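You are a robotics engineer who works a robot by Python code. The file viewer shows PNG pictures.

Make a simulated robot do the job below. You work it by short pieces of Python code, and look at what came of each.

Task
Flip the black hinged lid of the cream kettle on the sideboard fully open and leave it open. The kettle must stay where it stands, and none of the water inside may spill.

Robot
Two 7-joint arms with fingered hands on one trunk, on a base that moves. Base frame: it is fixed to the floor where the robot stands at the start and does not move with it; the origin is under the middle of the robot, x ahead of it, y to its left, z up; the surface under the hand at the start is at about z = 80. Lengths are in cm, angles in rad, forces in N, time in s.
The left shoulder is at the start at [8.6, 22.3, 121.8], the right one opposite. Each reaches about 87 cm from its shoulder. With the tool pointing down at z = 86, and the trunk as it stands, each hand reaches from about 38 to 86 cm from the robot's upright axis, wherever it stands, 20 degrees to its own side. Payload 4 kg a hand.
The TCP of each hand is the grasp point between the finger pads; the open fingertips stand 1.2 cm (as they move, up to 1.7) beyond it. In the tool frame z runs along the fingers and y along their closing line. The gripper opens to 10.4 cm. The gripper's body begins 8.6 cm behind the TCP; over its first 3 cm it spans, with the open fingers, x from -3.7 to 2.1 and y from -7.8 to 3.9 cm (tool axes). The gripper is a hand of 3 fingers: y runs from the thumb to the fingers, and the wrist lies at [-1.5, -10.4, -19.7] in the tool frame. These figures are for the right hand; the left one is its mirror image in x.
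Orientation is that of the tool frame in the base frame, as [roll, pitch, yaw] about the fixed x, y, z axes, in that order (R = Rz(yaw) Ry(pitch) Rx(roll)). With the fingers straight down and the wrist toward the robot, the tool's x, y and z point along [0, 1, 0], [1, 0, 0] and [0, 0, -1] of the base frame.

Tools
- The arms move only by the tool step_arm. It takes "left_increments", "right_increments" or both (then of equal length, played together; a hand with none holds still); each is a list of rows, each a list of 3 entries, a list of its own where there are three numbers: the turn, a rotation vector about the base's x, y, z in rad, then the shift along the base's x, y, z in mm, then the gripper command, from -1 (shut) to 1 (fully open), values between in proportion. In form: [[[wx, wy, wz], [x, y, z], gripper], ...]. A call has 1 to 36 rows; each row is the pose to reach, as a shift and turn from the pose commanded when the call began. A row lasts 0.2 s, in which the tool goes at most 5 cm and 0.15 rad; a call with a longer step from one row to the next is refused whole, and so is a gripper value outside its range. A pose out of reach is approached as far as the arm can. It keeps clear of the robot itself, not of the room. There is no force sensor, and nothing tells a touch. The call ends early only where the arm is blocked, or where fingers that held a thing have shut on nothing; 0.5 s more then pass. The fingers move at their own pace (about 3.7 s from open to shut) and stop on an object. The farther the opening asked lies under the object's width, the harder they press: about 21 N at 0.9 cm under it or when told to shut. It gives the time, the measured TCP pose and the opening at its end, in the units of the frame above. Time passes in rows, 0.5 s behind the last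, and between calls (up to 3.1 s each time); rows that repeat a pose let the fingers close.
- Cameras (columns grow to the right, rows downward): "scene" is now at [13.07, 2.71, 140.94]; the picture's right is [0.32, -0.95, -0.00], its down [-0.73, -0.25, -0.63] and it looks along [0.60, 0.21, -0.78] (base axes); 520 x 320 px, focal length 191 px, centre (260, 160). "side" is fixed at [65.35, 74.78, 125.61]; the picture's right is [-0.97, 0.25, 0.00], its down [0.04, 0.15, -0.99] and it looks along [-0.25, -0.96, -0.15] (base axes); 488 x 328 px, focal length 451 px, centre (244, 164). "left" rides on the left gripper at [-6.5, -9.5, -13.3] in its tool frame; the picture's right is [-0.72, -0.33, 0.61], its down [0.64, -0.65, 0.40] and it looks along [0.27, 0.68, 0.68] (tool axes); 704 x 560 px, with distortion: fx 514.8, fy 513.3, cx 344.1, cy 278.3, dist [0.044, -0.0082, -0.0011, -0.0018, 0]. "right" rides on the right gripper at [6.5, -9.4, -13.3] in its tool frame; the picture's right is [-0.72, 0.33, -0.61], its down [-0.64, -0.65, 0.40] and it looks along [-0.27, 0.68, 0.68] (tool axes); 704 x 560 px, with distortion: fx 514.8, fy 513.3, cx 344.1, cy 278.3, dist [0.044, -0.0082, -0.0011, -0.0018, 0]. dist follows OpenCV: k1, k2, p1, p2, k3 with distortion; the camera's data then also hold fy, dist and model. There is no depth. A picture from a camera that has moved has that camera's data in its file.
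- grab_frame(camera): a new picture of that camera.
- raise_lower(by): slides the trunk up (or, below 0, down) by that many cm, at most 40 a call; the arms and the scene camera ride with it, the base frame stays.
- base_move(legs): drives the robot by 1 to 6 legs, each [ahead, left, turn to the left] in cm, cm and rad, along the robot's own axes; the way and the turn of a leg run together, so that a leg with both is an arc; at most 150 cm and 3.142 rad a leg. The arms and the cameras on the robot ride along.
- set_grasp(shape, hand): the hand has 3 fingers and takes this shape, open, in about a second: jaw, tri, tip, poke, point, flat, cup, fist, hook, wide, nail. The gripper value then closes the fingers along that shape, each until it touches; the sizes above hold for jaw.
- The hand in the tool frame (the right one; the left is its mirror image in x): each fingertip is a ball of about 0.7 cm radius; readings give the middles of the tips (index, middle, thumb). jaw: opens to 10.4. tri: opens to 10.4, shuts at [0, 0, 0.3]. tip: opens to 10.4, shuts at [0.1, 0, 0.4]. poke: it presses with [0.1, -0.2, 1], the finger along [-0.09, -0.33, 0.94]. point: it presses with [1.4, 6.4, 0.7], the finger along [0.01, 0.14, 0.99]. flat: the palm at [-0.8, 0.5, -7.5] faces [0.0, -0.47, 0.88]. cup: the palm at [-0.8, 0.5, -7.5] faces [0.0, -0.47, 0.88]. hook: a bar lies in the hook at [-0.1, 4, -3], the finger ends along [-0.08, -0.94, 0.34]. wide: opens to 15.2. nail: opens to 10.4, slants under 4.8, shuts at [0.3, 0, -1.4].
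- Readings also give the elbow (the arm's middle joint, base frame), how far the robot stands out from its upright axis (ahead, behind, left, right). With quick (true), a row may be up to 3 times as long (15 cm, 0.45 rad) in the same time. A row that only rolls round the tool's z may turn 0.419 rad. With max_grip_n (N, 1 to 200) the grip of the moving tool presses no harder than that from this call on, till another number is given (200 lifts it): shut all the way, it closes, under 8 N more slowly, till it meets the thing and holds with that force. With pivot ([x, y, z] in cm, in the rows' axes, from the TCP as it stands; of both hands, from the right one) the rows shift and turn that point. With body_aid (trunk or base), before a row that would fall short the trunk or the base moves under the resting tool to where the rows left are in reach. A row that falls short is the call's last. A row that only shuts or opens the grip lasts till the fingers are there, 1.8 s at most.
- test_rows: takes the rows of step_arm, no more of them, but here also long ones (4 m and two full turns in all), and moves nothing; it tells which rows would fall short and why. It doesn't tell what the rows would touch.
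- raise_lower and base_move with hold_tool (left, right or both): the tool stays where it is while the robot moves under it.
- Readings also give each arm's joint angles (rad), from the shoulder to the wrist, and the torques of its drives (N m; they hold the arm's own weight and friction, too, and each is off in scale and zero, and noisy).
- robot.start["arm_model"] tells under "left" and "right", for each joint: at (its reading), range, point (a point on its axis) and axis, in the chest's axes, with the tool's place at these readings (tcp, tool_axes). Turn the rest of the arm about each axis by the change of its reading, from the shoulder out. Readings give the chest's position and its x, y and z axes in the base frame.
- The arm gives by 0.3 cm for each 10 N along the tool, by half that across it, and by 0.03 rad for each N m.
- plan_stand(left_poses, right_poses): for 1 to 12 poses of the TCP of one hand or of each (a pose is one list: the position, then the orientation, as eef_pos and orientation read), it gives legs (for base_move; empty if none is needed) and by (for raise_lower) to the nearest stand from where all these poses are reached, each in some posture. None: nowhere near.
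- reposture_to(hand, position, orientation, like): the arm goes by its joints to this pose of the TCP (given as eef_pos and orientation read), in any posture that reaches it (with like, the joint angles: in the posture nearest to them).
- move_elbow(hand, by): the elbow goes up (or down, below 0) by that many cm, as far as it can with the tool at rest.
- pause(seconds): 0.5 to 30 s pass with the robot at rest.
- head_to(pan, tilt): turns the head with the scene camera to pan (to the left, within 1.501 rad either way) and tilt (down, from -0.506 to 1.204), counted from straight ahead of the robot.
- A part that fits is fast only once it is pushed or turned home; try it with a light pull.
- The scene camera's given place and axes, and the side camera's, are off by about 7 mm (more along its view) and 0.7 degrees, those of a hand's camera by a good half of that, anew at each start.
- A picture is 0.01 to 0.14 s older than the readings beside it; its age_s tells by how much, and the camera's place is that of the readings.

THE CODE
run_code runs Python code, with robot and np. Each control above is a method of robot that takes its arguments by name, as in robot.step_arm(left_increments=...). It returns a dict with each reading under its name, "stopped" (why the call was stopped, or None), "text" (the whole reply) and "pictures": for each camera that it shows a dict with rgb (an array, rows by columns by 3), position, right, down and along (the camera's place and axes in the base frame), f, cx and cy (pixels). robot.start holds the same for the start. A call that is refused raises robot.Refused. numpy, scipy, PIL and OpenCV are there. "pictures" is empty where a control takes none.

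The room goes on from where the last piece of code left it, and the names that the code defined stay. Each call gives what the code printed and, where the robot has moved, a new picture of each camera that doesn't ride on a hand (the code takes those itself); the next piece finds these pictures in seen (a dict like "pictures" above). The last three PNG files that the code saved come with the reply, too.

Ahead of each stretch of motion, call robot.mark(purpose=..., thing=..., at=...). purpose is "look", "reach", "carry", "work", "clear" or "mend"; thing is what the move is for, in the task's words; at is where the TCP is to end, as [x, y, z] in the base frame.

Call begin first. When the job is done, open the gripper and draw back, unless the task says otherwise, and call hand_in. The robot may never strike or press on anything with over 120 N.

Request:
begin()

```text
The code runs in /workdir/runs/start0.
time_s: 0.0
left_eef_pos: [50.75, 28.03, 120.79]
left_orientation: [-3.14, 0.001, 1.571]
left_finger_gap: 10.39
left_shape: jaw
left_fingertips: [[-0.58, 5.82, 0.27], [1.08, 5.93, 0.44], [-0.07, -5.91, 0.19]]
left_joint angles: [0.902, 1.232, -0.134, 2.091, 1.281, -1.848, 0.791]
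left_joint torques: [10.91, 7.09, 7.16, -0.25, -0.4, 0.48, 0.1]
left_elbow: [25.74, 49.64, 119.88]
right_eef_pos: [58.59, -17.58, 122.87]
right_orientation: [-3.139, 0.001, 1.571]
right_finger_gap: 10.36
right_shape: jaw
right_fingertips: [[0.56, 5.82, 0.3], [-1.09, 5.95, 0.41], [0.03, -5.97, 0.14]]
right_joint angles: [1.461, 1.143, -0.805, 1.834, -1.843, 1.642, -2.189]
right_joint torques: [14.73, 5.78, 6.42, -1.47, -0.33, -0.42, 0.16]
right_elbow: [32.08, -43.8, 129.28]
trunk travel left (down, up): [-62.6, 31.4]
robot x, y, heading: [-0.22, -0.24, 0.001]
stands out: [66.2, 30.4, 57.5, 51.0]
chest position: [0.28, 0.1, 120.99]
chest axes: [[1.0, 0.0, -0.0026], [0.0, 1.0, -0.0004], [0.0026, 0.0004, 1.0]]
head pan, tilt: [0.332, 0.885]
at 0 s; pictures: scene, side
```

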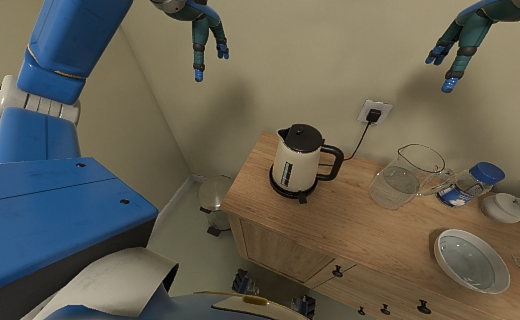

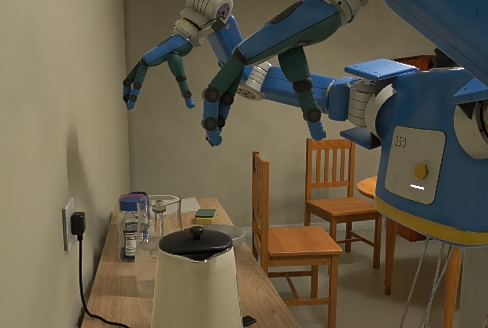

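```python
from PIL import Image
import cv2
print(robot.start.keys())
P0=robot.start['pictures']
def sv(p,name,box=None,s=1):
    im=Image.fromarray(np.asarray(p['rgb']).astype(np.uint8))
    if box: im=im.crop(box)
    im=im.resize((int(im.width*s),int(im.height*s)),Image.BICUBIC)
    im.save(name)
for k,p in P0.items(): print(k,{a:b for a,b in p.items() if a!='rgb'})
L0=robot.grab_frame(camera='left')['pictures']['left']
R0=robot.grab_frame(camera='right')['pictures']['right']
for p in (L0,R0): print({a:b for a,b in p.items() if a!='rgb'})
sv(P0['scene'],'s.png',(250,105,370,215),8)
sv(P0['side'],'d.png',(130,205,280,328),6)
Image.fromarray(np.hstack([L0['rgb'],R0['rgb']]).astype(np.uint8)).save('h.png')
print(robot.start['arm_model'])
```

```text
dict_keys(['stopped', 'text', 'time_s', 'left_eef_pos', 'left_orientation', 'left_finger_gap', 'left_shape', 'left_fingertips', 'left_joint angles', 'left_joint torques', 'left_elbow', 'right_eef_pos', 'right_orientation', 'right_finger_gap', 'right_shape', 'right_fingertips', 'right_joint angles', 'right_joint torques', 'right_elbow', 'trunk travel left (down, up)', 'robot x, y, heading', 'stands out', 'chest position', 'chest axes', 'head pan, tilt', 'pictures', 'arm_model'])
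scene {'position': array([ 13.07,   2.71, 140.94]), 'right': array([ 3.249e-01, -9.457e-01, -4.000e-04]), 'down': array([-0.7335, -0.2517, -0.6314]), 'along': array([ 0.597 ,  0.2055, -0.7755]), 'f': 191.4, 'cx': 260.0, 'cy': 160.0, 'age_s': 0.119}
right {'position': array([ 49.2 , -11.09, 136.12]), 'right': array([ 0.3267, -0.7198,  0.6125]), 'down': array([-0.6535, -0.6403, -0.4038]), 'along': array([ 0.6827, -0.2684, -0.6795]), 'f': 514.8, 'cx': 344.1, 'cy': 278.3, 'fy': 513.3, 'dist': array([ 0.044 , -0.0082, -0.0011, -0.0018,  0.    ]), 'model': 'radial', 'age_s': 0.105}
left {'position': array([ 41.29,  21.43, 134.14]), 'right': array([-0.3279, -0.7197, -0.612 ]), 'down': array([-0.6525,  0.641 , -0.4042]), 'along': array([ 0.6832,  0.2667, -0.6798]), 'f': 514.8, 'cx': 344.1, 'cy': 278.3, 'fy': 513.3, 'dist': array([ 0.044 , -0.0082, -0.0011, -0.0018,  0.    ]), 'model': 'radial', 'age_s': 0.125}
side {'position': array([ 65.35,  74.78, 125.61]), 'right': array([-0.9677,  0.252 ,  0.    ]), 'down': array([ 0.039 ,  0.1496, -0.988 ]), 'along': array([-0.249 , -0.9561, -0.1546]), 'f': 450.6, 'cx': 244.0, 'cy': 164.0, 'age_s': 0.112}
{'position': array([ 41.29,  21.43, 134.14]), 'right': array([-0.3279, -0.7197, -0.612 ]), 'down': array([-0.6525,  0.641 , -0.4042]), 'along': array([ 0.6832,  0.2667, -0.6798]), 'f': 514.8, 'cx': 344.1, 'cy': 278.3, 'fy': 513.3, 'dist': array([ 0.044 , -0.0082, -0.0011, -0.0018,  0.    ]), 'model': 'radial', 'age_s': 0.125}
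{'position': array([ 49.2 , -11.09, 136.12]), 'right': array([ 0.3267, -0.7198,  0.6125]), 'down': array([-0.6535, -0.6403, -0.4038]), 'along': array([ 0.6827, -0.2684, -0.6795]), 'f': 514.8, 'cx': 344.1, 'cy': 278.3, 'fy': 513.3, 'dist': array([ 0.044 , -0.0082, -0.0011, -0.0018,  0.    ]), 'model': 'radial', 'age_s': 0.105}
{'left': {'at': [0.90286, 1.23273, -0.13526, 2.09056, 1.28177, -1.8483, 0.79151], 'range': [[-1.15192, 2.96706], [-0.40143, 2.56563], [-2.56563, 2.56563], [0.03491, 2.51327], [-2.86234, 2.86234], [-2.00713, 2.00713], [-3.00197, 3.00197]], 'point': [[6.69, 15.45, 0.11], [8.31, 22.22, 0.87], [12.8, 30.63, -0.22], [25.38, 49.4, -0.79], [31.45, 44.24, 6.31], [39.55, 29.35, 19.95], [42.88, 29.35, 15.57]], 'axis': [[0.0008, -0.9552, -0.2959], [0.6174, -0.2323, 0.7516], [-0.468, -0.8764, 0.1135], [0.5433, -0.3867, -0.7452], [-0.3725, 0.6845, -0.6267], [-0.5664, -0.7026, -0.4308], [-0.605, -0.0004, 0.7962]], 'slides': [False, False, False, False, False, False, False], 'tcp': [50.08, 27.85, 0.26], 'tool_axes': [[0.0, 1.0, 0.0005], [1.0, 0.0, 0.004], [0.004, 0.0005, -1.0]]}, 'right': {'at': [1.46084, 1.14371, -0.80477, 1.83486, -1.84307, 1.64201, -2.18829], 'range': [[-1.15192, 2.96706], [-0.40143, 2.56563], [-2.56563, 2.56563], [0.03491, 2.51327], [-2.86234, 2.86234], [-2.00713, 2.00713], [-3.00197, 3.00197]], 'point': [[6.69, -15.55, 0.1], [8.74, -22.01, 1.86], [15.08, -29.07, 3.32], [31.7, -43.61, 8.13], [38.36, -36.91, 13.09], [47.42, -19.21, 21.93], [50.75, -19.21, 17.55]], 'axis': [[-0.0008, -0.9555, 0.2951], [-0.1073, -0.2933, -0.95], [0.6603, -0.7353, 0.1525], [-0.438, -0.2122, 0.8736], [0.4166, 0.8132, 0.4064], [-0.6495, 0.579, -0.4928], [0.6048, 0.0007, -0.7964]], 'slides': [False, False, False, False, False, False, False], 'tcp': [57.94, -17.69, 2.25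], 'tool_axes': [[-0.0004, 1.0, 0.0005], [1.0, 0.0004, 0.0037], [0.0037, 0.0005, -1.0]]}}
at 0 s; pictures: s.png, d.png, h.png
```

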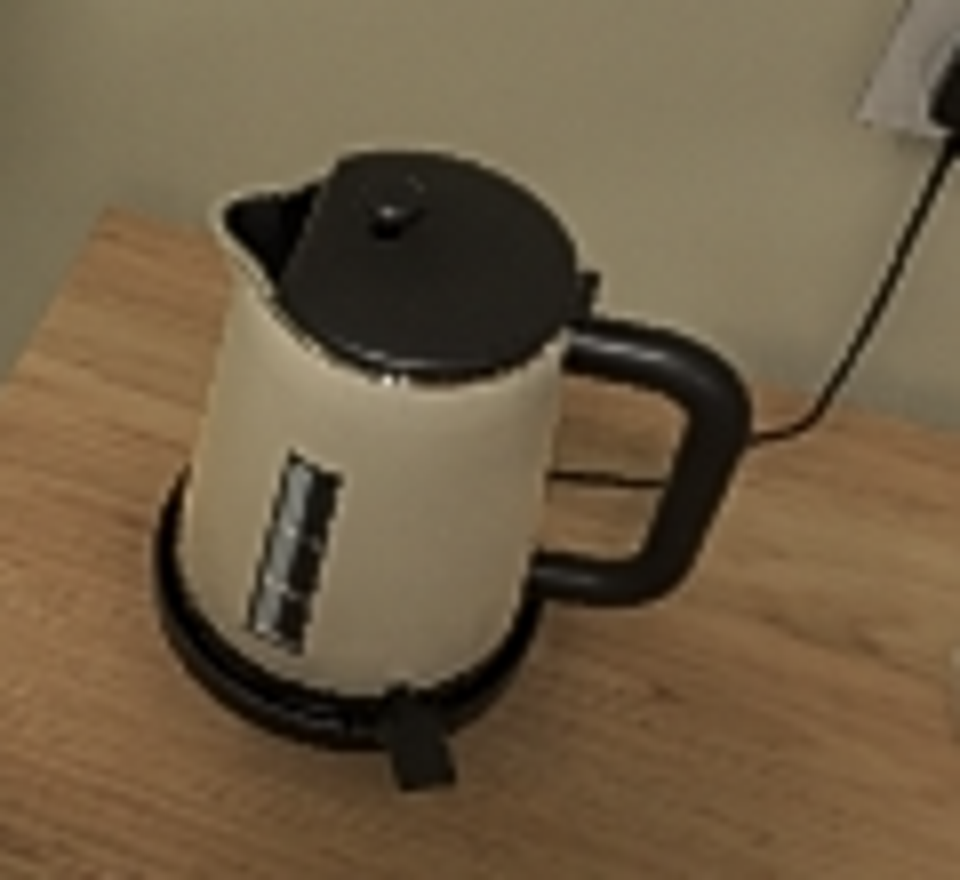

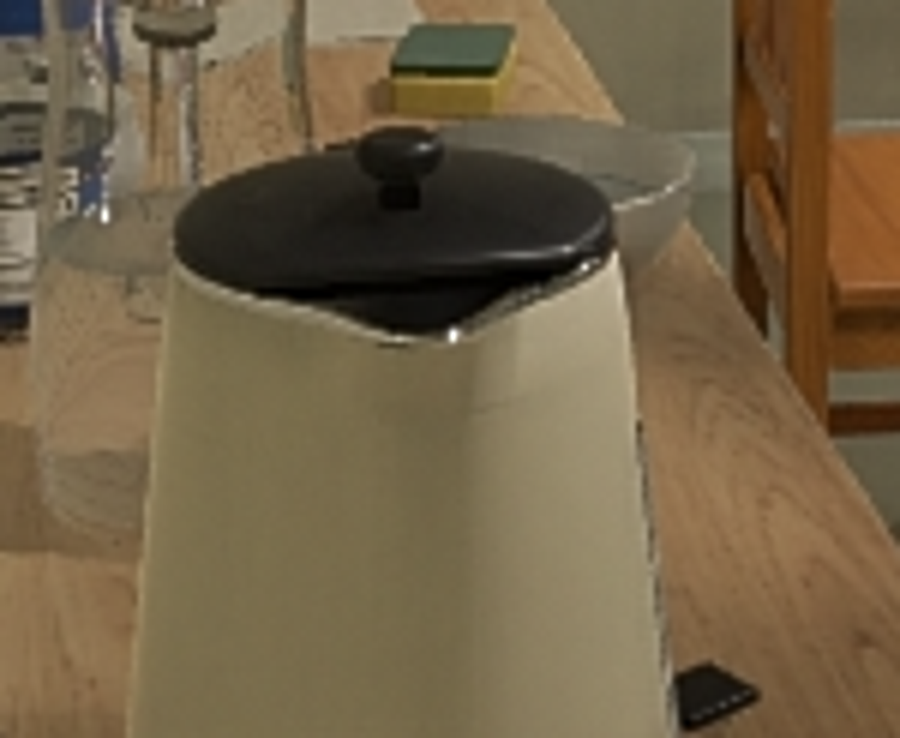

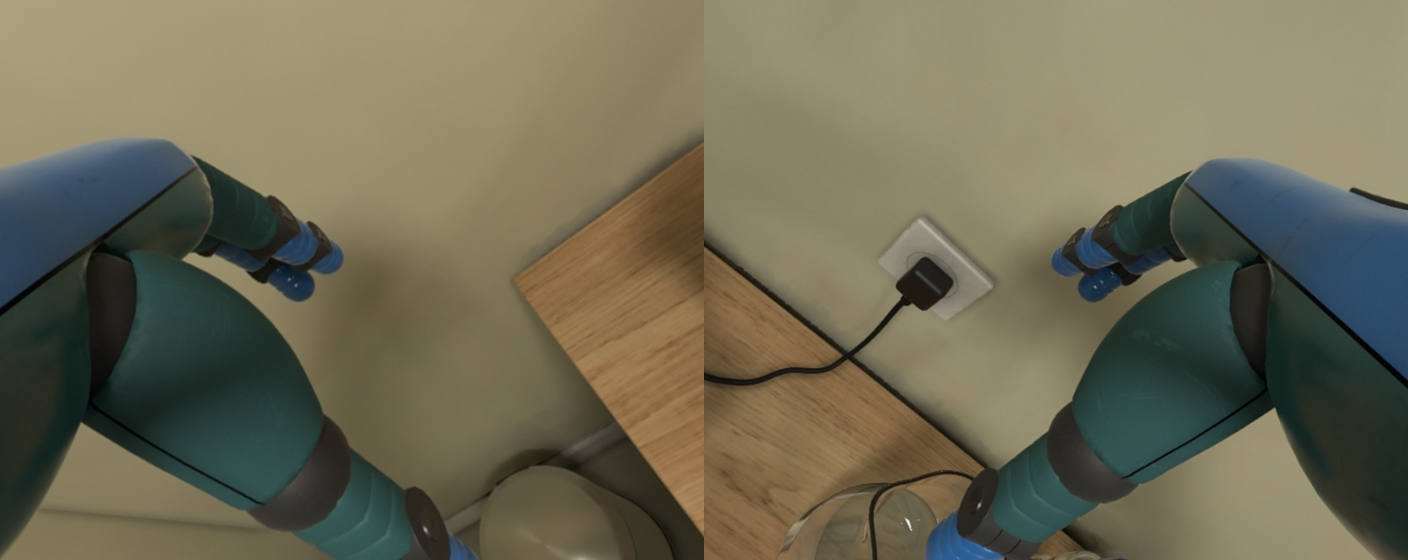

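```python
def ray(p,u,v):
    if 'dist' in p:
        K=np.array([[p['f'],0,p['cx']],[0,p['fy'],p['cy']],[0,0,1]])
        x,y=cv2.undistortPoints(np.array([[[u,v]]],float),K,np.array(p['dist']))[0,0]
    else: x,y=(u-p['cx'])/p['f'],(v-p['cy'])/p['f']
    d=np.array(p['along'])+x*np.array(p['right'])+y*np.array(p['down'])
    return np.array(p['position'],float),d/np.linalg.norm(d)
def proj(p,X):
    X=np.atleast_2d(X)-np.array(p['position'])
    c=np.stack([X@p['right'],X@p['down'],X@p['along']],1)
    if 'dist' in p:
        K=np.array([[p['f'],0,p['cx']],[0,p['fy'],p['cy']],[0,0,1]])
        return cv2.projectPoints(c,np.zeros(3),np.zeros(3),K,np.array(p['dist']))[0][:,0]
    return c[:,:2]/c[:,2:]*p['f']+[p['cx'],p['cy']]
def tri(rs):
    A=sum(np.eye(3)-np.outer(d,d) for o,d in rs); b=sum((np.eye(3)-np.outer(d,d))@o for o,d in rs)
    X=np.linalg.solve(A,b)
    return X,[np.linalg.norm(np.cross(X-o,d)) for o,d in rs]
def atz(r,z): o,d=r; return o+d*(z-o[2])/d[2]
np.set_printoptions(precision=3,suppress=True)
S,D=P0['scene'],P0['side']
s=lambda a,b:ray(S,250+a/8,105+b/8); d=lambda a,b:ray(D,130+a/6,205+b/6)
print('knob',tri([s(398,198),d(400,154)]))
print('spout',tri([s(215,207),d(415,345)]))
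print('switch',tri([s(402,793),d(758,692)]), tri([s(455,782),d(712,662)]))
for z in (98,99,100,101,102):
    print(z,'hinge',atz(s(594,272),z),atz(s(575,320),z),'flat',atz(s(335,160),z),atz(s(280,285),z),'sides',atz(d(174,235),z),atz(d(617,215),z))
print('corner',tri([s(105,208),ray(L0,513,279)]))
print('plug',tri([ray(S,374,116),ray(R0,925-704,283),ray(D,78,223)]))
```

```text
knob (array([ 55.288,   5.438, 104.085]), [np.float64(0.23587733868784724), np.float64(0.2358773386878589)])
spout (array([ 55.933,  12.113, 101.245]), [np.float64(0.15166638873117894), np.float64(0.15166638873118493)])
switch (array([43.552, -0.385, 84.057]), [np.float64(0.1606062997535139), np.float64(0.16060629975350268)]) (array([44.557, -2.275, 84.265]), [np.float64(0.21160857756821), np.float64(0.2116085775682175)])
98 hinge [60.884 -2.417 98.   ] [57.983 -2.05  98.   ] flat [64.15   8.827 98.   ] [56.134  9.194 98.   ] sides [60.376 -6.871 98.   ] [46.688 -5.284 98.   ]
99 hinge [59.771 -2.298 99.   ] [56.937 -1.939 99.   ] flat [62.96   8.684 99.   ] [55.131  9.043 99.   ] sides [60.556 -3.914 99.   ] [47.364 -2.384 99.   ]
100 hinge [ 58.657  -2.178 100.   ] [ 55.891  -1.828 100.   ] flat [ 61.771   8.542 100.   ] [ 54.128   8.892 100.   ] sides [ 60.736  -0.956 100.   ] [ 48.04    0.516 100.   ]
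101 hinge [ 57.544  -2.059 101.   ] [ 54.845  -1.718 101.   ] flat [ 60.581   8.4   101.   ] [ 53.125   8.741 101.   ] sides [ 60.917   2.001 101.   ] [ 48.716   3.415 101.   ]
102 hinge [ 56.43  -1.94 102.  ] [ 53.799  -1.607 102.   ] flat [ 59.392   8.257 102.   ] [ 52.122   8.59  102.   ] sides [ 61.097   4.958 102.   ] [ 49.391   6.315 102.   ]
corner (array([76.729, 23.258, 80.103]), [np.float64(0.20000719365570005), np.float64(0.20000719365567796)])
plug (array([ 75.068, -16.077, 100.393]), [np.float64(0.5779248801627455), np.float64(0.5531010131874369), np.float64(0.2682056874725052)])
at 0 s; pictures: none, as the robot has not moved
```

```python
from scipy.spatial.transform import Rotation as Rot
def avg(cam,n=6):
    ps=[robot.grab_frame(camera=cam)['pictures'][cam] for _ in range(n)]
    p=dict(ps[0]); p['rgb']=np.mean([q['rgb'].astype(float) for q in ps],0); return p
S1=avg('scene'); D1=avg('side')
def big(p,box,s,g=0.6):
    a=(255*(np.asarray(p['rgb'],float)/255)**g).clip(0,255).astype(np.uint8)
    im=Image.fromarray(a).crop(box); return im.resize((int(im.width*s),int(im.height*s)),Image.BICUBIC)
big(S1,(272,116,348,166),14).save('s.png'); big(D1,(152,218,242,270),12).save('d.png')
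print('pitcher',tri([ray(S,421,158),ray(D,165,199)]),'bottle',tri([ray(S,488,171),ray(D,132,197)]))
r=robot.start
def Rof(r,h='right'): return Rot.from_euler('xyz',r[h+'_orientation'])
Rd=Rot.from_matrix(np.array([[0,1,0],[1,0,0],[0,0,-1.]]).T)
def rows_from(r,poses,h='right'):
    p0=np.array(r[h+'_eef_pos']); R0_=Rof(r,h)
    return [[(R*R0_.inv()).as_rotvec().tolist(),((np.array(p)-p0)*10).tolist(),float(g)] for p,R,g in poses]
K=np.array([55.3,5.4,104.1]); H=np.array([55.0,-2.3,101.7]); ax=np.array([1,-0.05,0]);ax/=np.linalg.norm(ax)
for t0 in (0,-15):
    rx=lambda a:Rot.from_rotvec(ax*np.radians(a))
    poses=[(K+[0,0,7],rx(t0)*Rd,0),(K,rx(t0)*Rd,0)]+[(H+rx(a).apply(K-H),rx(t0+a)*Rd,0) for a in range(10,121,10)]
    print(robot.test_rows(right_increments=rows_from(r,poses))['text'])
```

```text
pitcher (array([ 57.541, -27.054, 101.859]), [np.float64(0.09084897913867182), np.float64(0.09084897913864604)]) bottle (array([ 64.361, -48.042,  97.447]), [np.float64(0.5770310366100737), np.float64(0.5770310366100437)])
every row is in reach
right fingertips at the last pose, as now bent (base frame): [[60.2, -8.8, 108.2], [60.4, -7.8, 106.8], [48.6, -7.6, 107.2]]
every row is in reach
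right fingertips at the last pose, as now bent (base frame): [[60.2, -8.5, 108.2], [60.4, -8.0, 106.6], [48.6, -7.7, 107.1]]
at 0 s; pictures: scene, side, s.png, d.png
```

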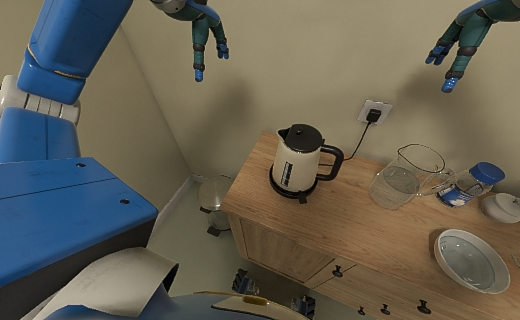

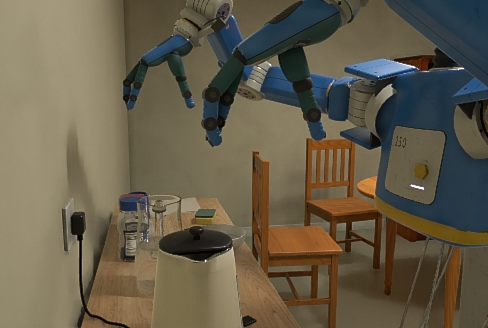

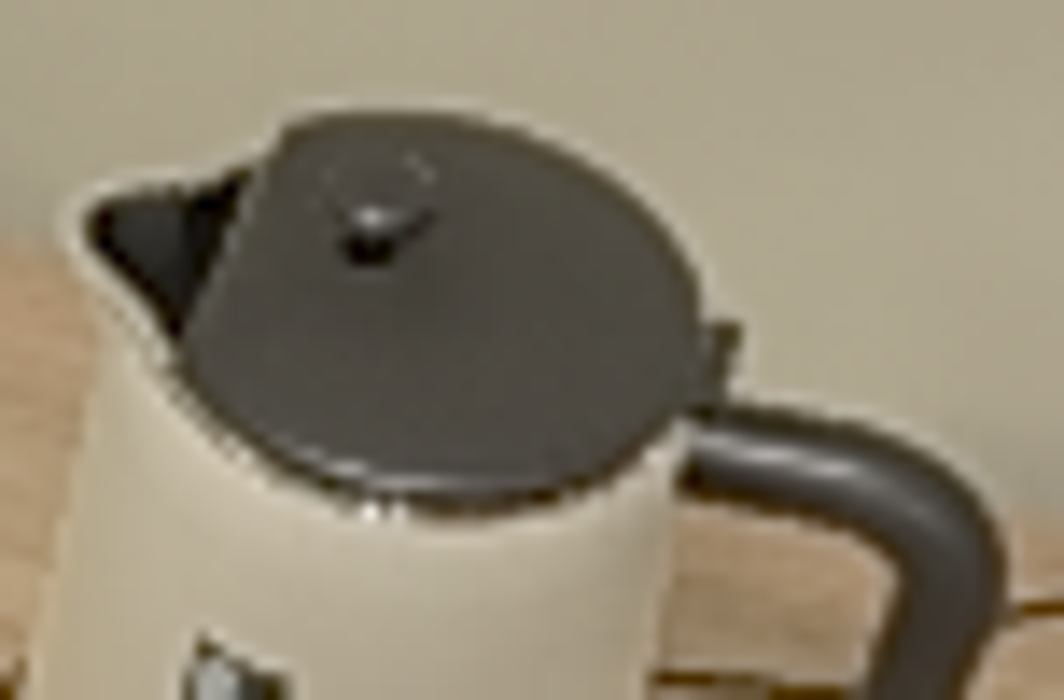

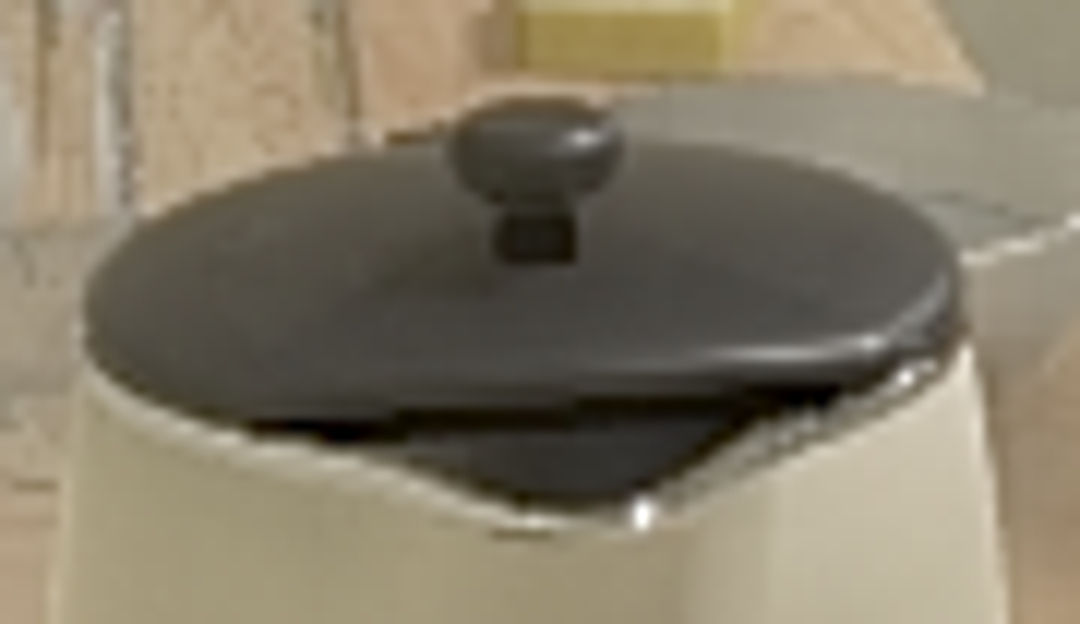

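```python
from scipy.spatial.transform import Slerp
Ry=Rot.from_rotvec([0,0,-0.05])*Rd
rx=lambda a:Rot.from_rotvec(ax*np.radians(a))
Rg=rx(-8)*Ry
pre=K+Rg.apply([0,0,-5.0])
p0=np.array(r['right_eef_pos']); c=K+Rg.apply([0,0,-15.])
sl=Slerp([0,1],Rot.concatenate([Rof(r),Rg]))
n=14;poses=[]
for i in range(1,n+1):
    t=i/n;u=t*t*(3-2*t)
    poses.append(((1-u)**2*p0+2*u*(1-u)*c+u*u*pre,sl(u),1+(-0.05-1)*min(1,t*1.15)))
robot.mark(purpose='reach',thing='knob of the black kettle lid',at=pre.tolist())
r=robot.step_arm(right_increments=rows_from(r,poses)); print(r['text'])
r_pre=r
R2=avg('right',3);S2=avg('scene',3);D2=avg('side',3)
big(R2,(0,160,520,560),2.4).save('h.png'); big(S2,(262,76,358,166),10).save('s.png'); big(D2,(142,158,252,270),8).save('d.png')
print(proj(R2,[K,H]))
```

```text
time_s: 4.0
left_eef_pos: [50.64, 28.1, 120.9]
left_orientation: [-3.14, 0.003, 1.571]
left_finger_gap: 10.39
left_shape: jaw
left_fingertips: [[-0.58, 5.82, 0.27], [1.08, 5.93, 0.44], [-0.07, -5.91, 0.19]]
left_joint angles: [0.906, 1.232, -0.136, 2.091, 1.283, -1.852, 0.794]
left_joint torques: [10.76, 7.32, 7.15, -0.3, -0.41, 0.46, 0.1]
left_elbow: [25.92, 49.54, 119.96]
right_eef_pos: [55.13, 5.99, 109.04]
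right_orientation: [3.139, 0.137, 1.527]
right_finger_gap: 4.9
right_shape: jaw
right_fingertips: [[0.61, 3.15, 0.4], [-1.07, 3.18, 0.39], [-0.03, -3.25, 0.32]]
right_joint angles: [1.639, 0.504, -1.229, 1.723, -2.096, 1.724, -1.655]
right_joint torques: [16.7, 6.15, 6.86, -1.05, -0.37, 0.04, 0.17]
right_elbow: [41.01, -24.39, 127.14]
right joints allow a turn about the tool's z of: [1.571, -1.047]
trunk travel left (down, up): [-62.6, 31.4]
robot x, y, heading: [-0.22, -0.24, 0.001]
stands out: [61.8, 30.5, 57.6, 31.2]
chest position: [0.32, 0.13, 120.99]
chest axes: [[1.0, 0.0, -0.0027], [0.0, 1.0, -0.0015], [0.0027, 0.0015, 1.0]]
head pan, tilt: [0.332, 0.885]
[[256.064 411.265]
 [337.405 514.415]]
at 4 s; pictures: scene, side, h.png, s.png, d.png
```

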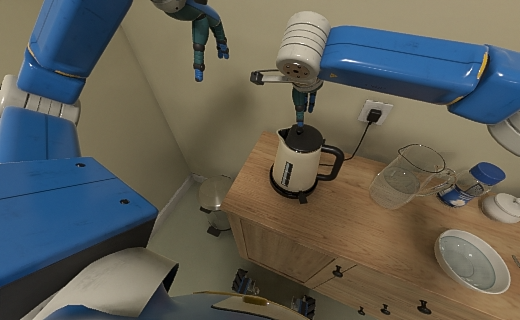

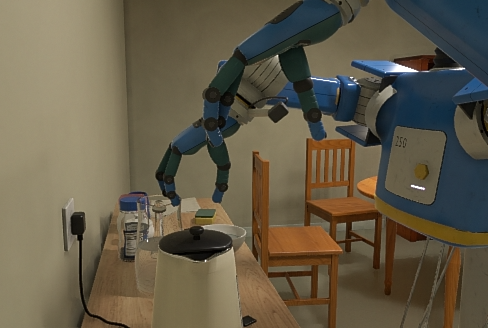

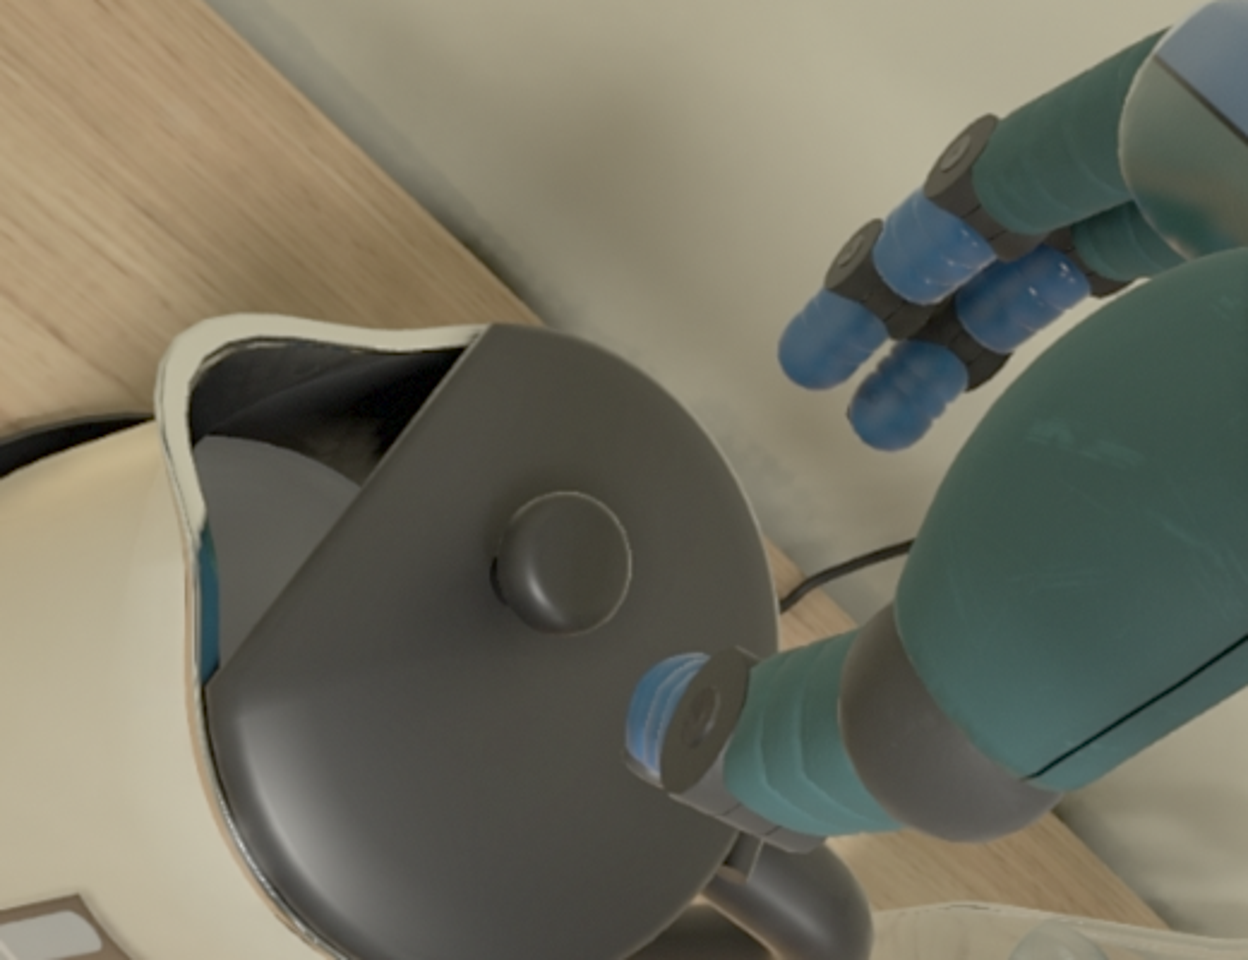

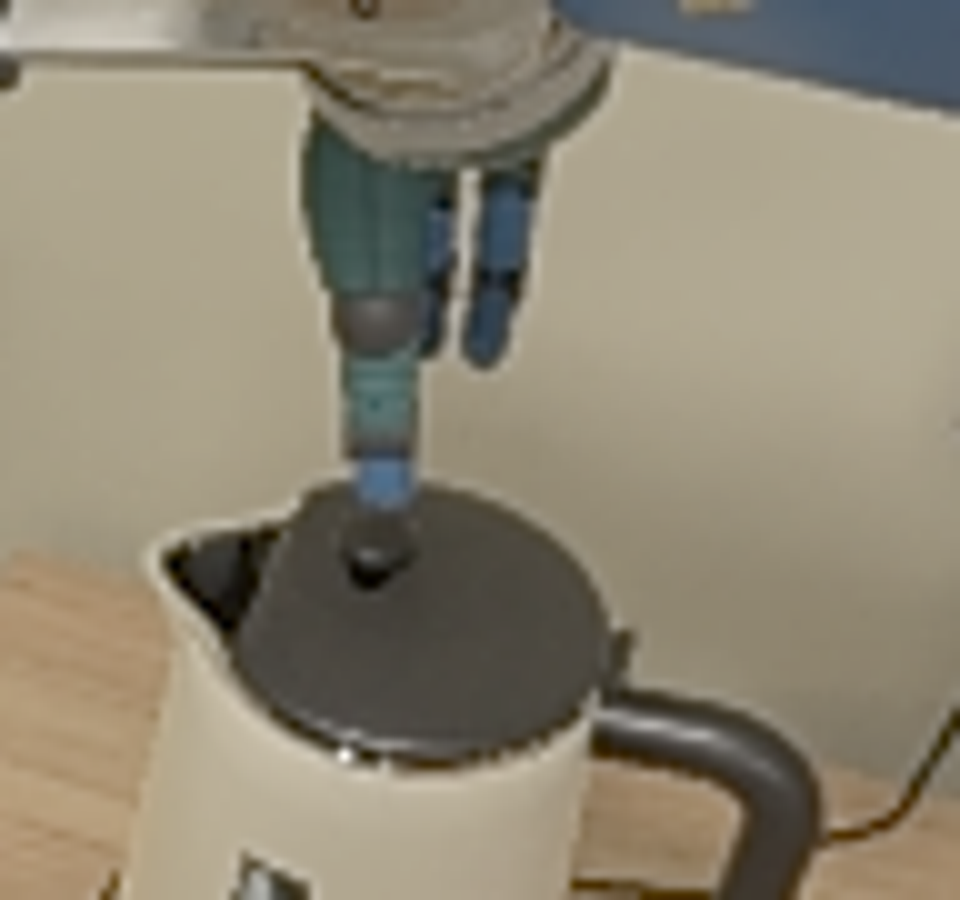

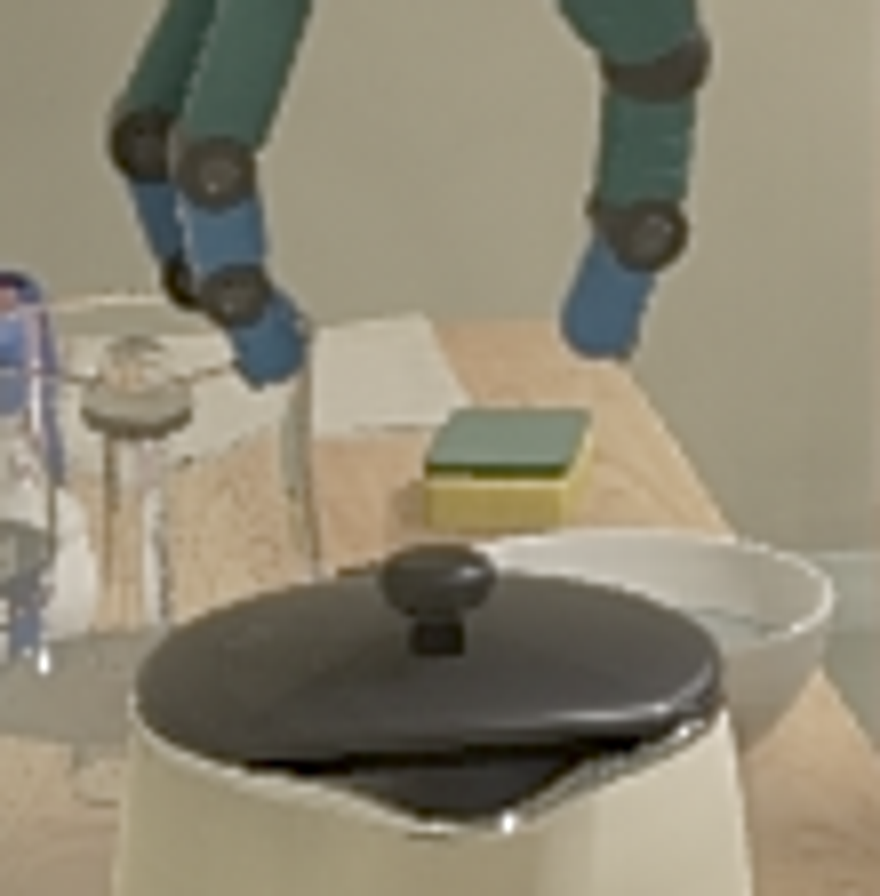

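```python
def tips(r): return np.array(r['right_eef_pos'])+Rof(r).apply(r['right_fingertips'])
T=tips(r);print(T)
hp=lambda a,b:np.array([a/2.4,160+b/2.4]); sp=lambda a,b:np.array([262+a/10,76+b/10]); dp=lambda a,b:np.array([142+a/8,158+b/8])
print('hand',proj(R2,T),hp(820,347),hp(890,408),hp(680,715))
print('scene',proj(S2,T),sp(422,337),sp(484,346),sp(385,485))
print('side',proj(D2,T),dp(271,351),dp(600,324))
T0=tips(robot.start);print('start',proj(R0,T0),proj(S,T0),proj(D,T0))
big(R2,(250,460,380,560),8,0.5).save('h.png')
Image.fromarray(np.hstack([np.array(big(S1,(416,36,476,100),10)),np.array(big(D1,(115,56,205,120),10))])).save('s.png')
big(R0,(330,220,450,320),6).save('d.png')
print('knob',tri([ray(R2,*hp(565,563)),ray(S2,*sp(381,537)),ray(D2,*dp(438,581))]))
```

```text
[[ 58.302   6.402 108.569]
 [ 58.259   4.74  108.808]
 [ 51.881   6.058 108.719]]
hand [[341.012 309.665]
 [372.97  336.083]
 [286.263 474.184]] [341.667 304.583] [370.833 330.   ] [283.333 457.917]
scene [[301.093 110.508]
 [307.235 111.085]
 [297.57  124.878]] [304.2 109.7] [310.4 110.6] [300.5 124.5]
side [[176.758 204.902]
 [175.847 200.93 ]
 [217.068 200.983]] [175.875 201.875] [217.  198.5]
start [[366.632 262.193]
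 [393.482 286.549]
 [247.66  566.886]] [[425.595  61.226]
 [433.858  62.624]
 [442.621  89.15 ]] [[130.821 109.247]
 [130.074 109.524]
 [190.313 107.711]]
knob (array([ 55.41 ,   5.909, 104.004]), [np.float64(0.5378287762349024), np.float64(0.5572776902231469), np.float64(0.2289922558810948)])
at 4 s; pictures: h.png, s.png, d.png
```

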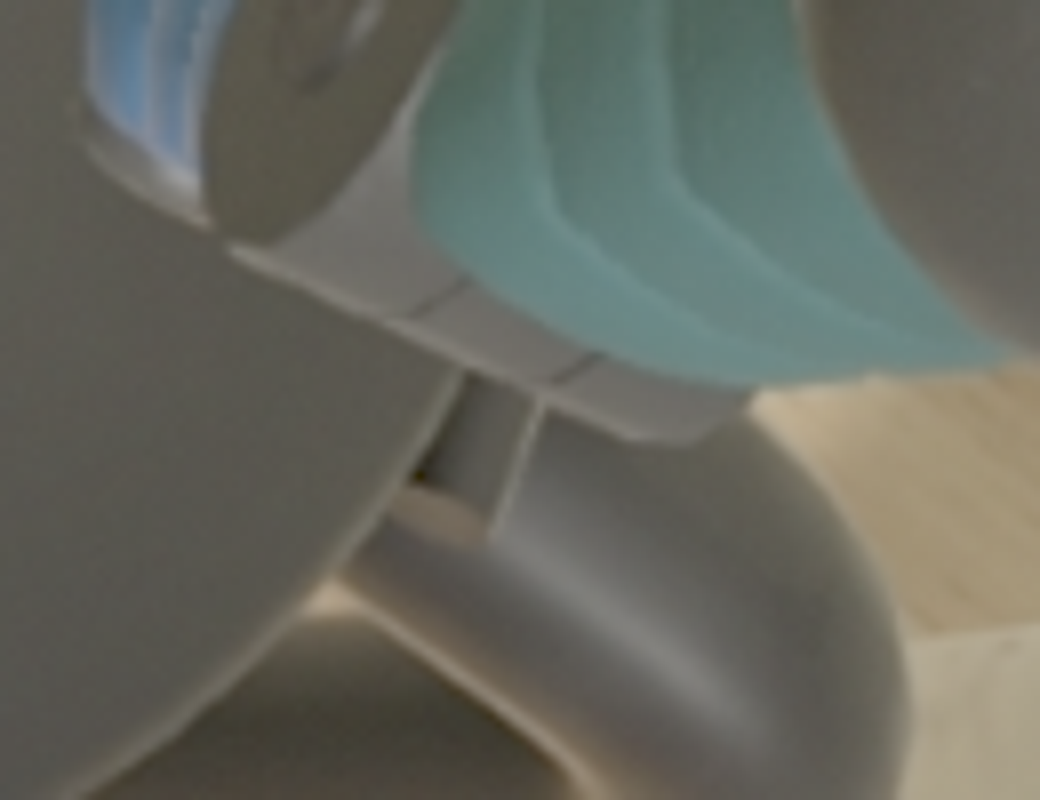

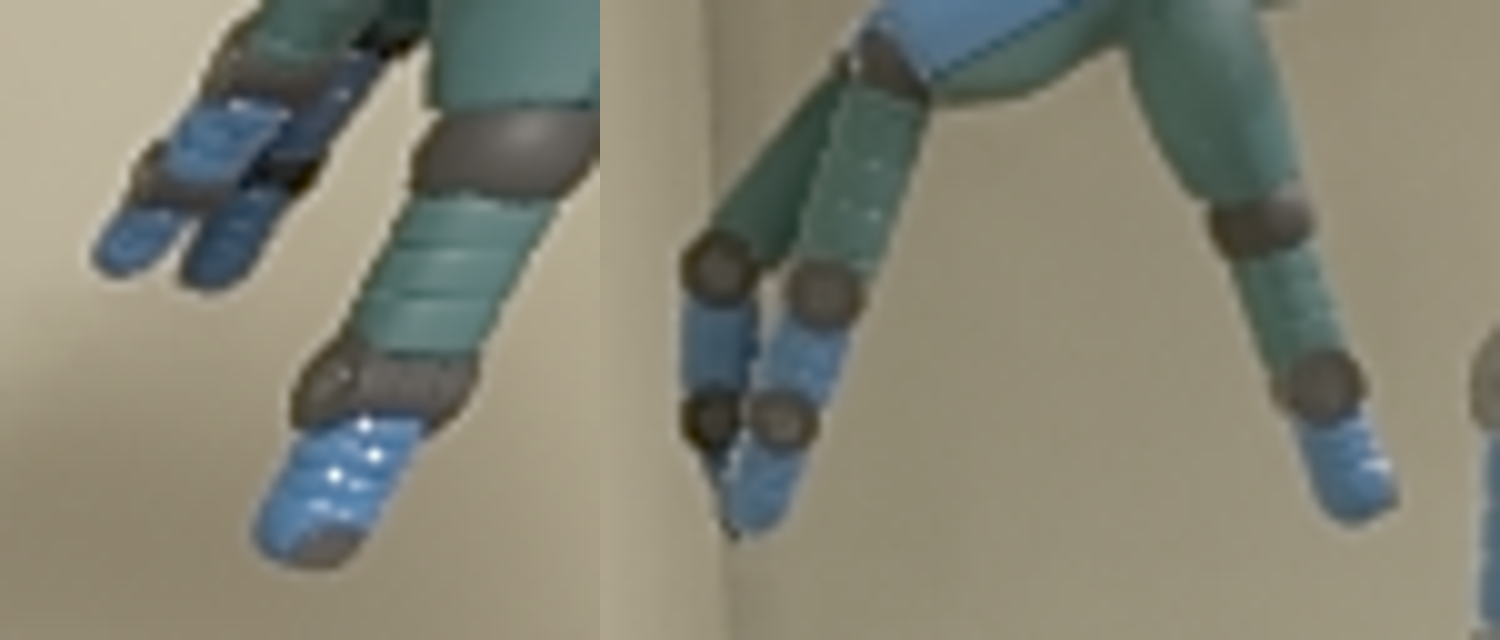

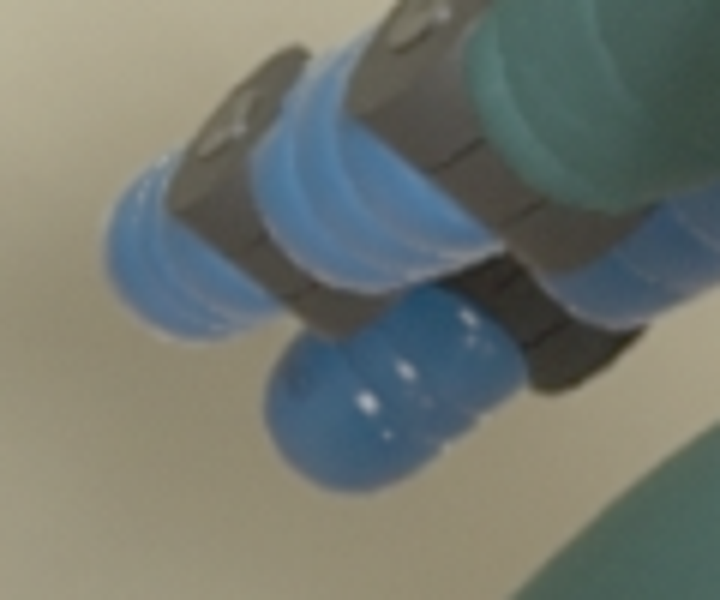

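```python
oS=np.array([3.1,-0.5]);oD=np.array([-0.2,-2.7]);oH=np.array([-2.5,-3.0])
rS=lambda uv,p=None:ray(p or S2,*(np.array(uv)-oS)); rD=lambda uv,p=None:ray(p or D2,*(np.array(uv)-oD)); rH=lambda uv,p=None:ray(p or R2,*(np.array(uv)-oH))
print('knob',tri([rH(hp(565,563)),rS(sp(381,537)),rD(dp(438,581))]))
print('knob H+D',tri([rH(hp(565,563)),rD(dp(438,581))]))
print('spout',tri([rH(hp(183,331)),rS(sp(147,555)),rD(dp(465,838))]))
print('flat far',tri([rH(hp(492,324)),rS(sp(308,492))]),'near',tri([rH(hp(206,688)),rS(sp(232,655)),rD(dp(640,738))]))
hb=np.array([250+440/8,460+518/8])
for z in (101,101.5,102,102.5):
    print(z,'barrel near end',atz(rH(hb),z),'far end',atz(rS(sp(624,634)),z),'top far end (side)',atz(rD(dp(338,569)),z),'flat',atz(rH(hp(492,324)),z),atz(rH(hp(206,688)),z))
from scipy.optimize import least_squares
oh=[(550,331),(620,358),(690,415),(740,485),(770,570),(777,630),(735,840),(700,890),(640,948),(212,750),(240,840),(300,922)]
os_=[(350,479),(420,481),(490,499),(550,537),(595,590),(611,640),(590,700),(530,745),(440,766),(300,730)]
for z in (101,101.3,101.6,102):
    for nm,pts in (('hand',[atz(rH(hp(*q)),z) for q in oh]),('scene',[atz(rS(sp(*q)),z) for q in os_])):
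        pts=np.array(pts)[:,:2]
        f=least_squares(lambda c:np.linalg.norm(pts-c[:2],axis=1)-c[2],[55,4,6])
        print(z,nm,f.x,np.std(f.fun).round(3))
    print('  side',atz(rD(dp(136,700)),z),atz(rD(dp(723,680)),z))
```

```text
knob (array([ 55.343,   6.263, 103.817]), [np.float64(0.08061280258545032), np.float64(0.0915931569529031), np.float64(0.15953141176427668)])
knob H+D (array([ 55.315,   6.311, 103.804]), [np.float64(0.11675883395257874), np.float64(0.11675883395255797)])
spout (array([ 55.835,  12.967, 100.978]), [np.float64(0.2367109003211674), np.float64(0.2146267761703831), np.float64(0.04700842782757093)])
flat far (array([ 59.536,   8.945, 101.494]), [np.float64(0.10803348747329158), np.float64(0.10803348747329108)]) near (array([ 51.795,   9.376, 101.338]), [np.float64(0.11768276492494267), np.float64(0.11800520862844187), np.float64(0.08261931918689908)])
101 barrel near end [ 53.957  -1.392 101.   ] far end [ 56.854  -1.168 101.   ] top far end (side) [ 56.    -3.67 101.  ] flat [ 59.973   8.718 101.   ] [ 51.813   9.197 101.   ]
101.5 barrel near end [ 53.765  -0.999 101.5  ] far end [ 56.305  -1.118 101.5  ] top far end (side) [ 56.19   -2.076 101.5  ] flat [ 59.633   8.862 101.5  ] [ 51.674   9.329 101.5  ]
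102 barrel near end [ 53.573  -0.606 102.   ] far end [ 55.757  -1.067 102.   ] top far end (side) [ 56.38   -0.482 102.   ] flat [ 59.292   9.006 102.   ] [ 51.535   9.461 102.   ]
102.5 barrel near end [ 53.381  -0.213 102.5  ] far end [ 55.209  -1.017 102.5  ] top far end (side) [ 56.57    1.112 102.5  ] flat [ 58.952   9.151 102.5  ] [ 51.395   9.594 102.5  ]
101 hand [55.651  4.683  5.947] 0.038
101 scene [55.668  5.15   6.01 ] 0.059
  side [ 61.026   4.003 101.   ] [ 49.319   5.806 101.   ]
101.3 hand [55.51   4.829  5.859] 0.037
101.3 scene [55.348  5.133  5.965] 0.059
  side [ 61.079   4.866 101.3  ] [ 49.515   6.647 101.3  ]
101.6 hand [55.37   4.975  5.772] 0.036
101.6 scene [55.027  5.116  5.92 ] 0.058
  side [ 61.132   5.729 101.6  ] [ 49.71    7.487 101.6  ]
102 hand [55.183  5.17   5.655] 0.036
102 scene [54.601  5.093  5.86 ] 0.058
  side [ 61.202   6.879 102.   ] [ 49.971   8.608 102.   ]
at 4 s; pictures: none, as the robot has not moved
```

```python
K=np.array([55.35,6.28,103.82]); H=np.array([55.15,-1.2,101.35])
G=K-Rg.apply([-0.18,0.05,0.12])
p0=np.array(r['right_eef_pos']); sl=Slerp([0,1],Rot.concatenate([Rof(r),Rg]))
poses=[]
n=7
for i in range(1,n+1):
    t=i/n;u=t*t*(3-2*t)
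    poses.append((p0+(G-p0)*u,sl(u),-0.05-0.25*t))
poses+=[(G,Rg,-1)]*2
robot.mark(purpose='reach',thing='knob of the black kettle lid',at=G.tolist())
r=robot.step_arm(right_increments=rows_from(r,poses),max_grip_n=8)
def rep(r): print({k:r[k] for k in ('stopped','time_s','right_eef_pos','right_orientation','right_finger_gap','right_fingertips','right_joint angles','right_joint torques','right_elbow')})
rep(r); r_g=r
def look():
    a,b,c=avg('right',2),avg('scene',3),avg('side',3)
    big(a,(100,160,560,560),2.2).save('h.png'); big(b,(255,86,375,211),8).save('s.png'); big(c,(122,148,282,328),5.5).save('d.png')
    return a,b,c
R3,S3,D3=look()
```

```text
{'stopped': None, 'time_s': 7.1, 'right_eef_pos': [55.23, 6.5, 103.94], 'right_orientation': [-3.136, 0.138, 1.517], 'right_finger_gap': 1.63, 'right_fingertips': [[0.56, 1.51, 0.41], [-1.14, 1.42, 0.45], [-0.04, -1.75, 0.32]], 'right_joint angles': [1.581, 0.466, -1.3, 1.71, -2.157, 1.676, -1.606], 'right_joint torques': [16.32, 5.46, 6.72, -1.09, -0.37, 0.12, 0.13], 'right_elbow': [40.91, -23.96, 125.08]}
at 7 s; pictures: scene, side, h.png, s.png, d.png
```

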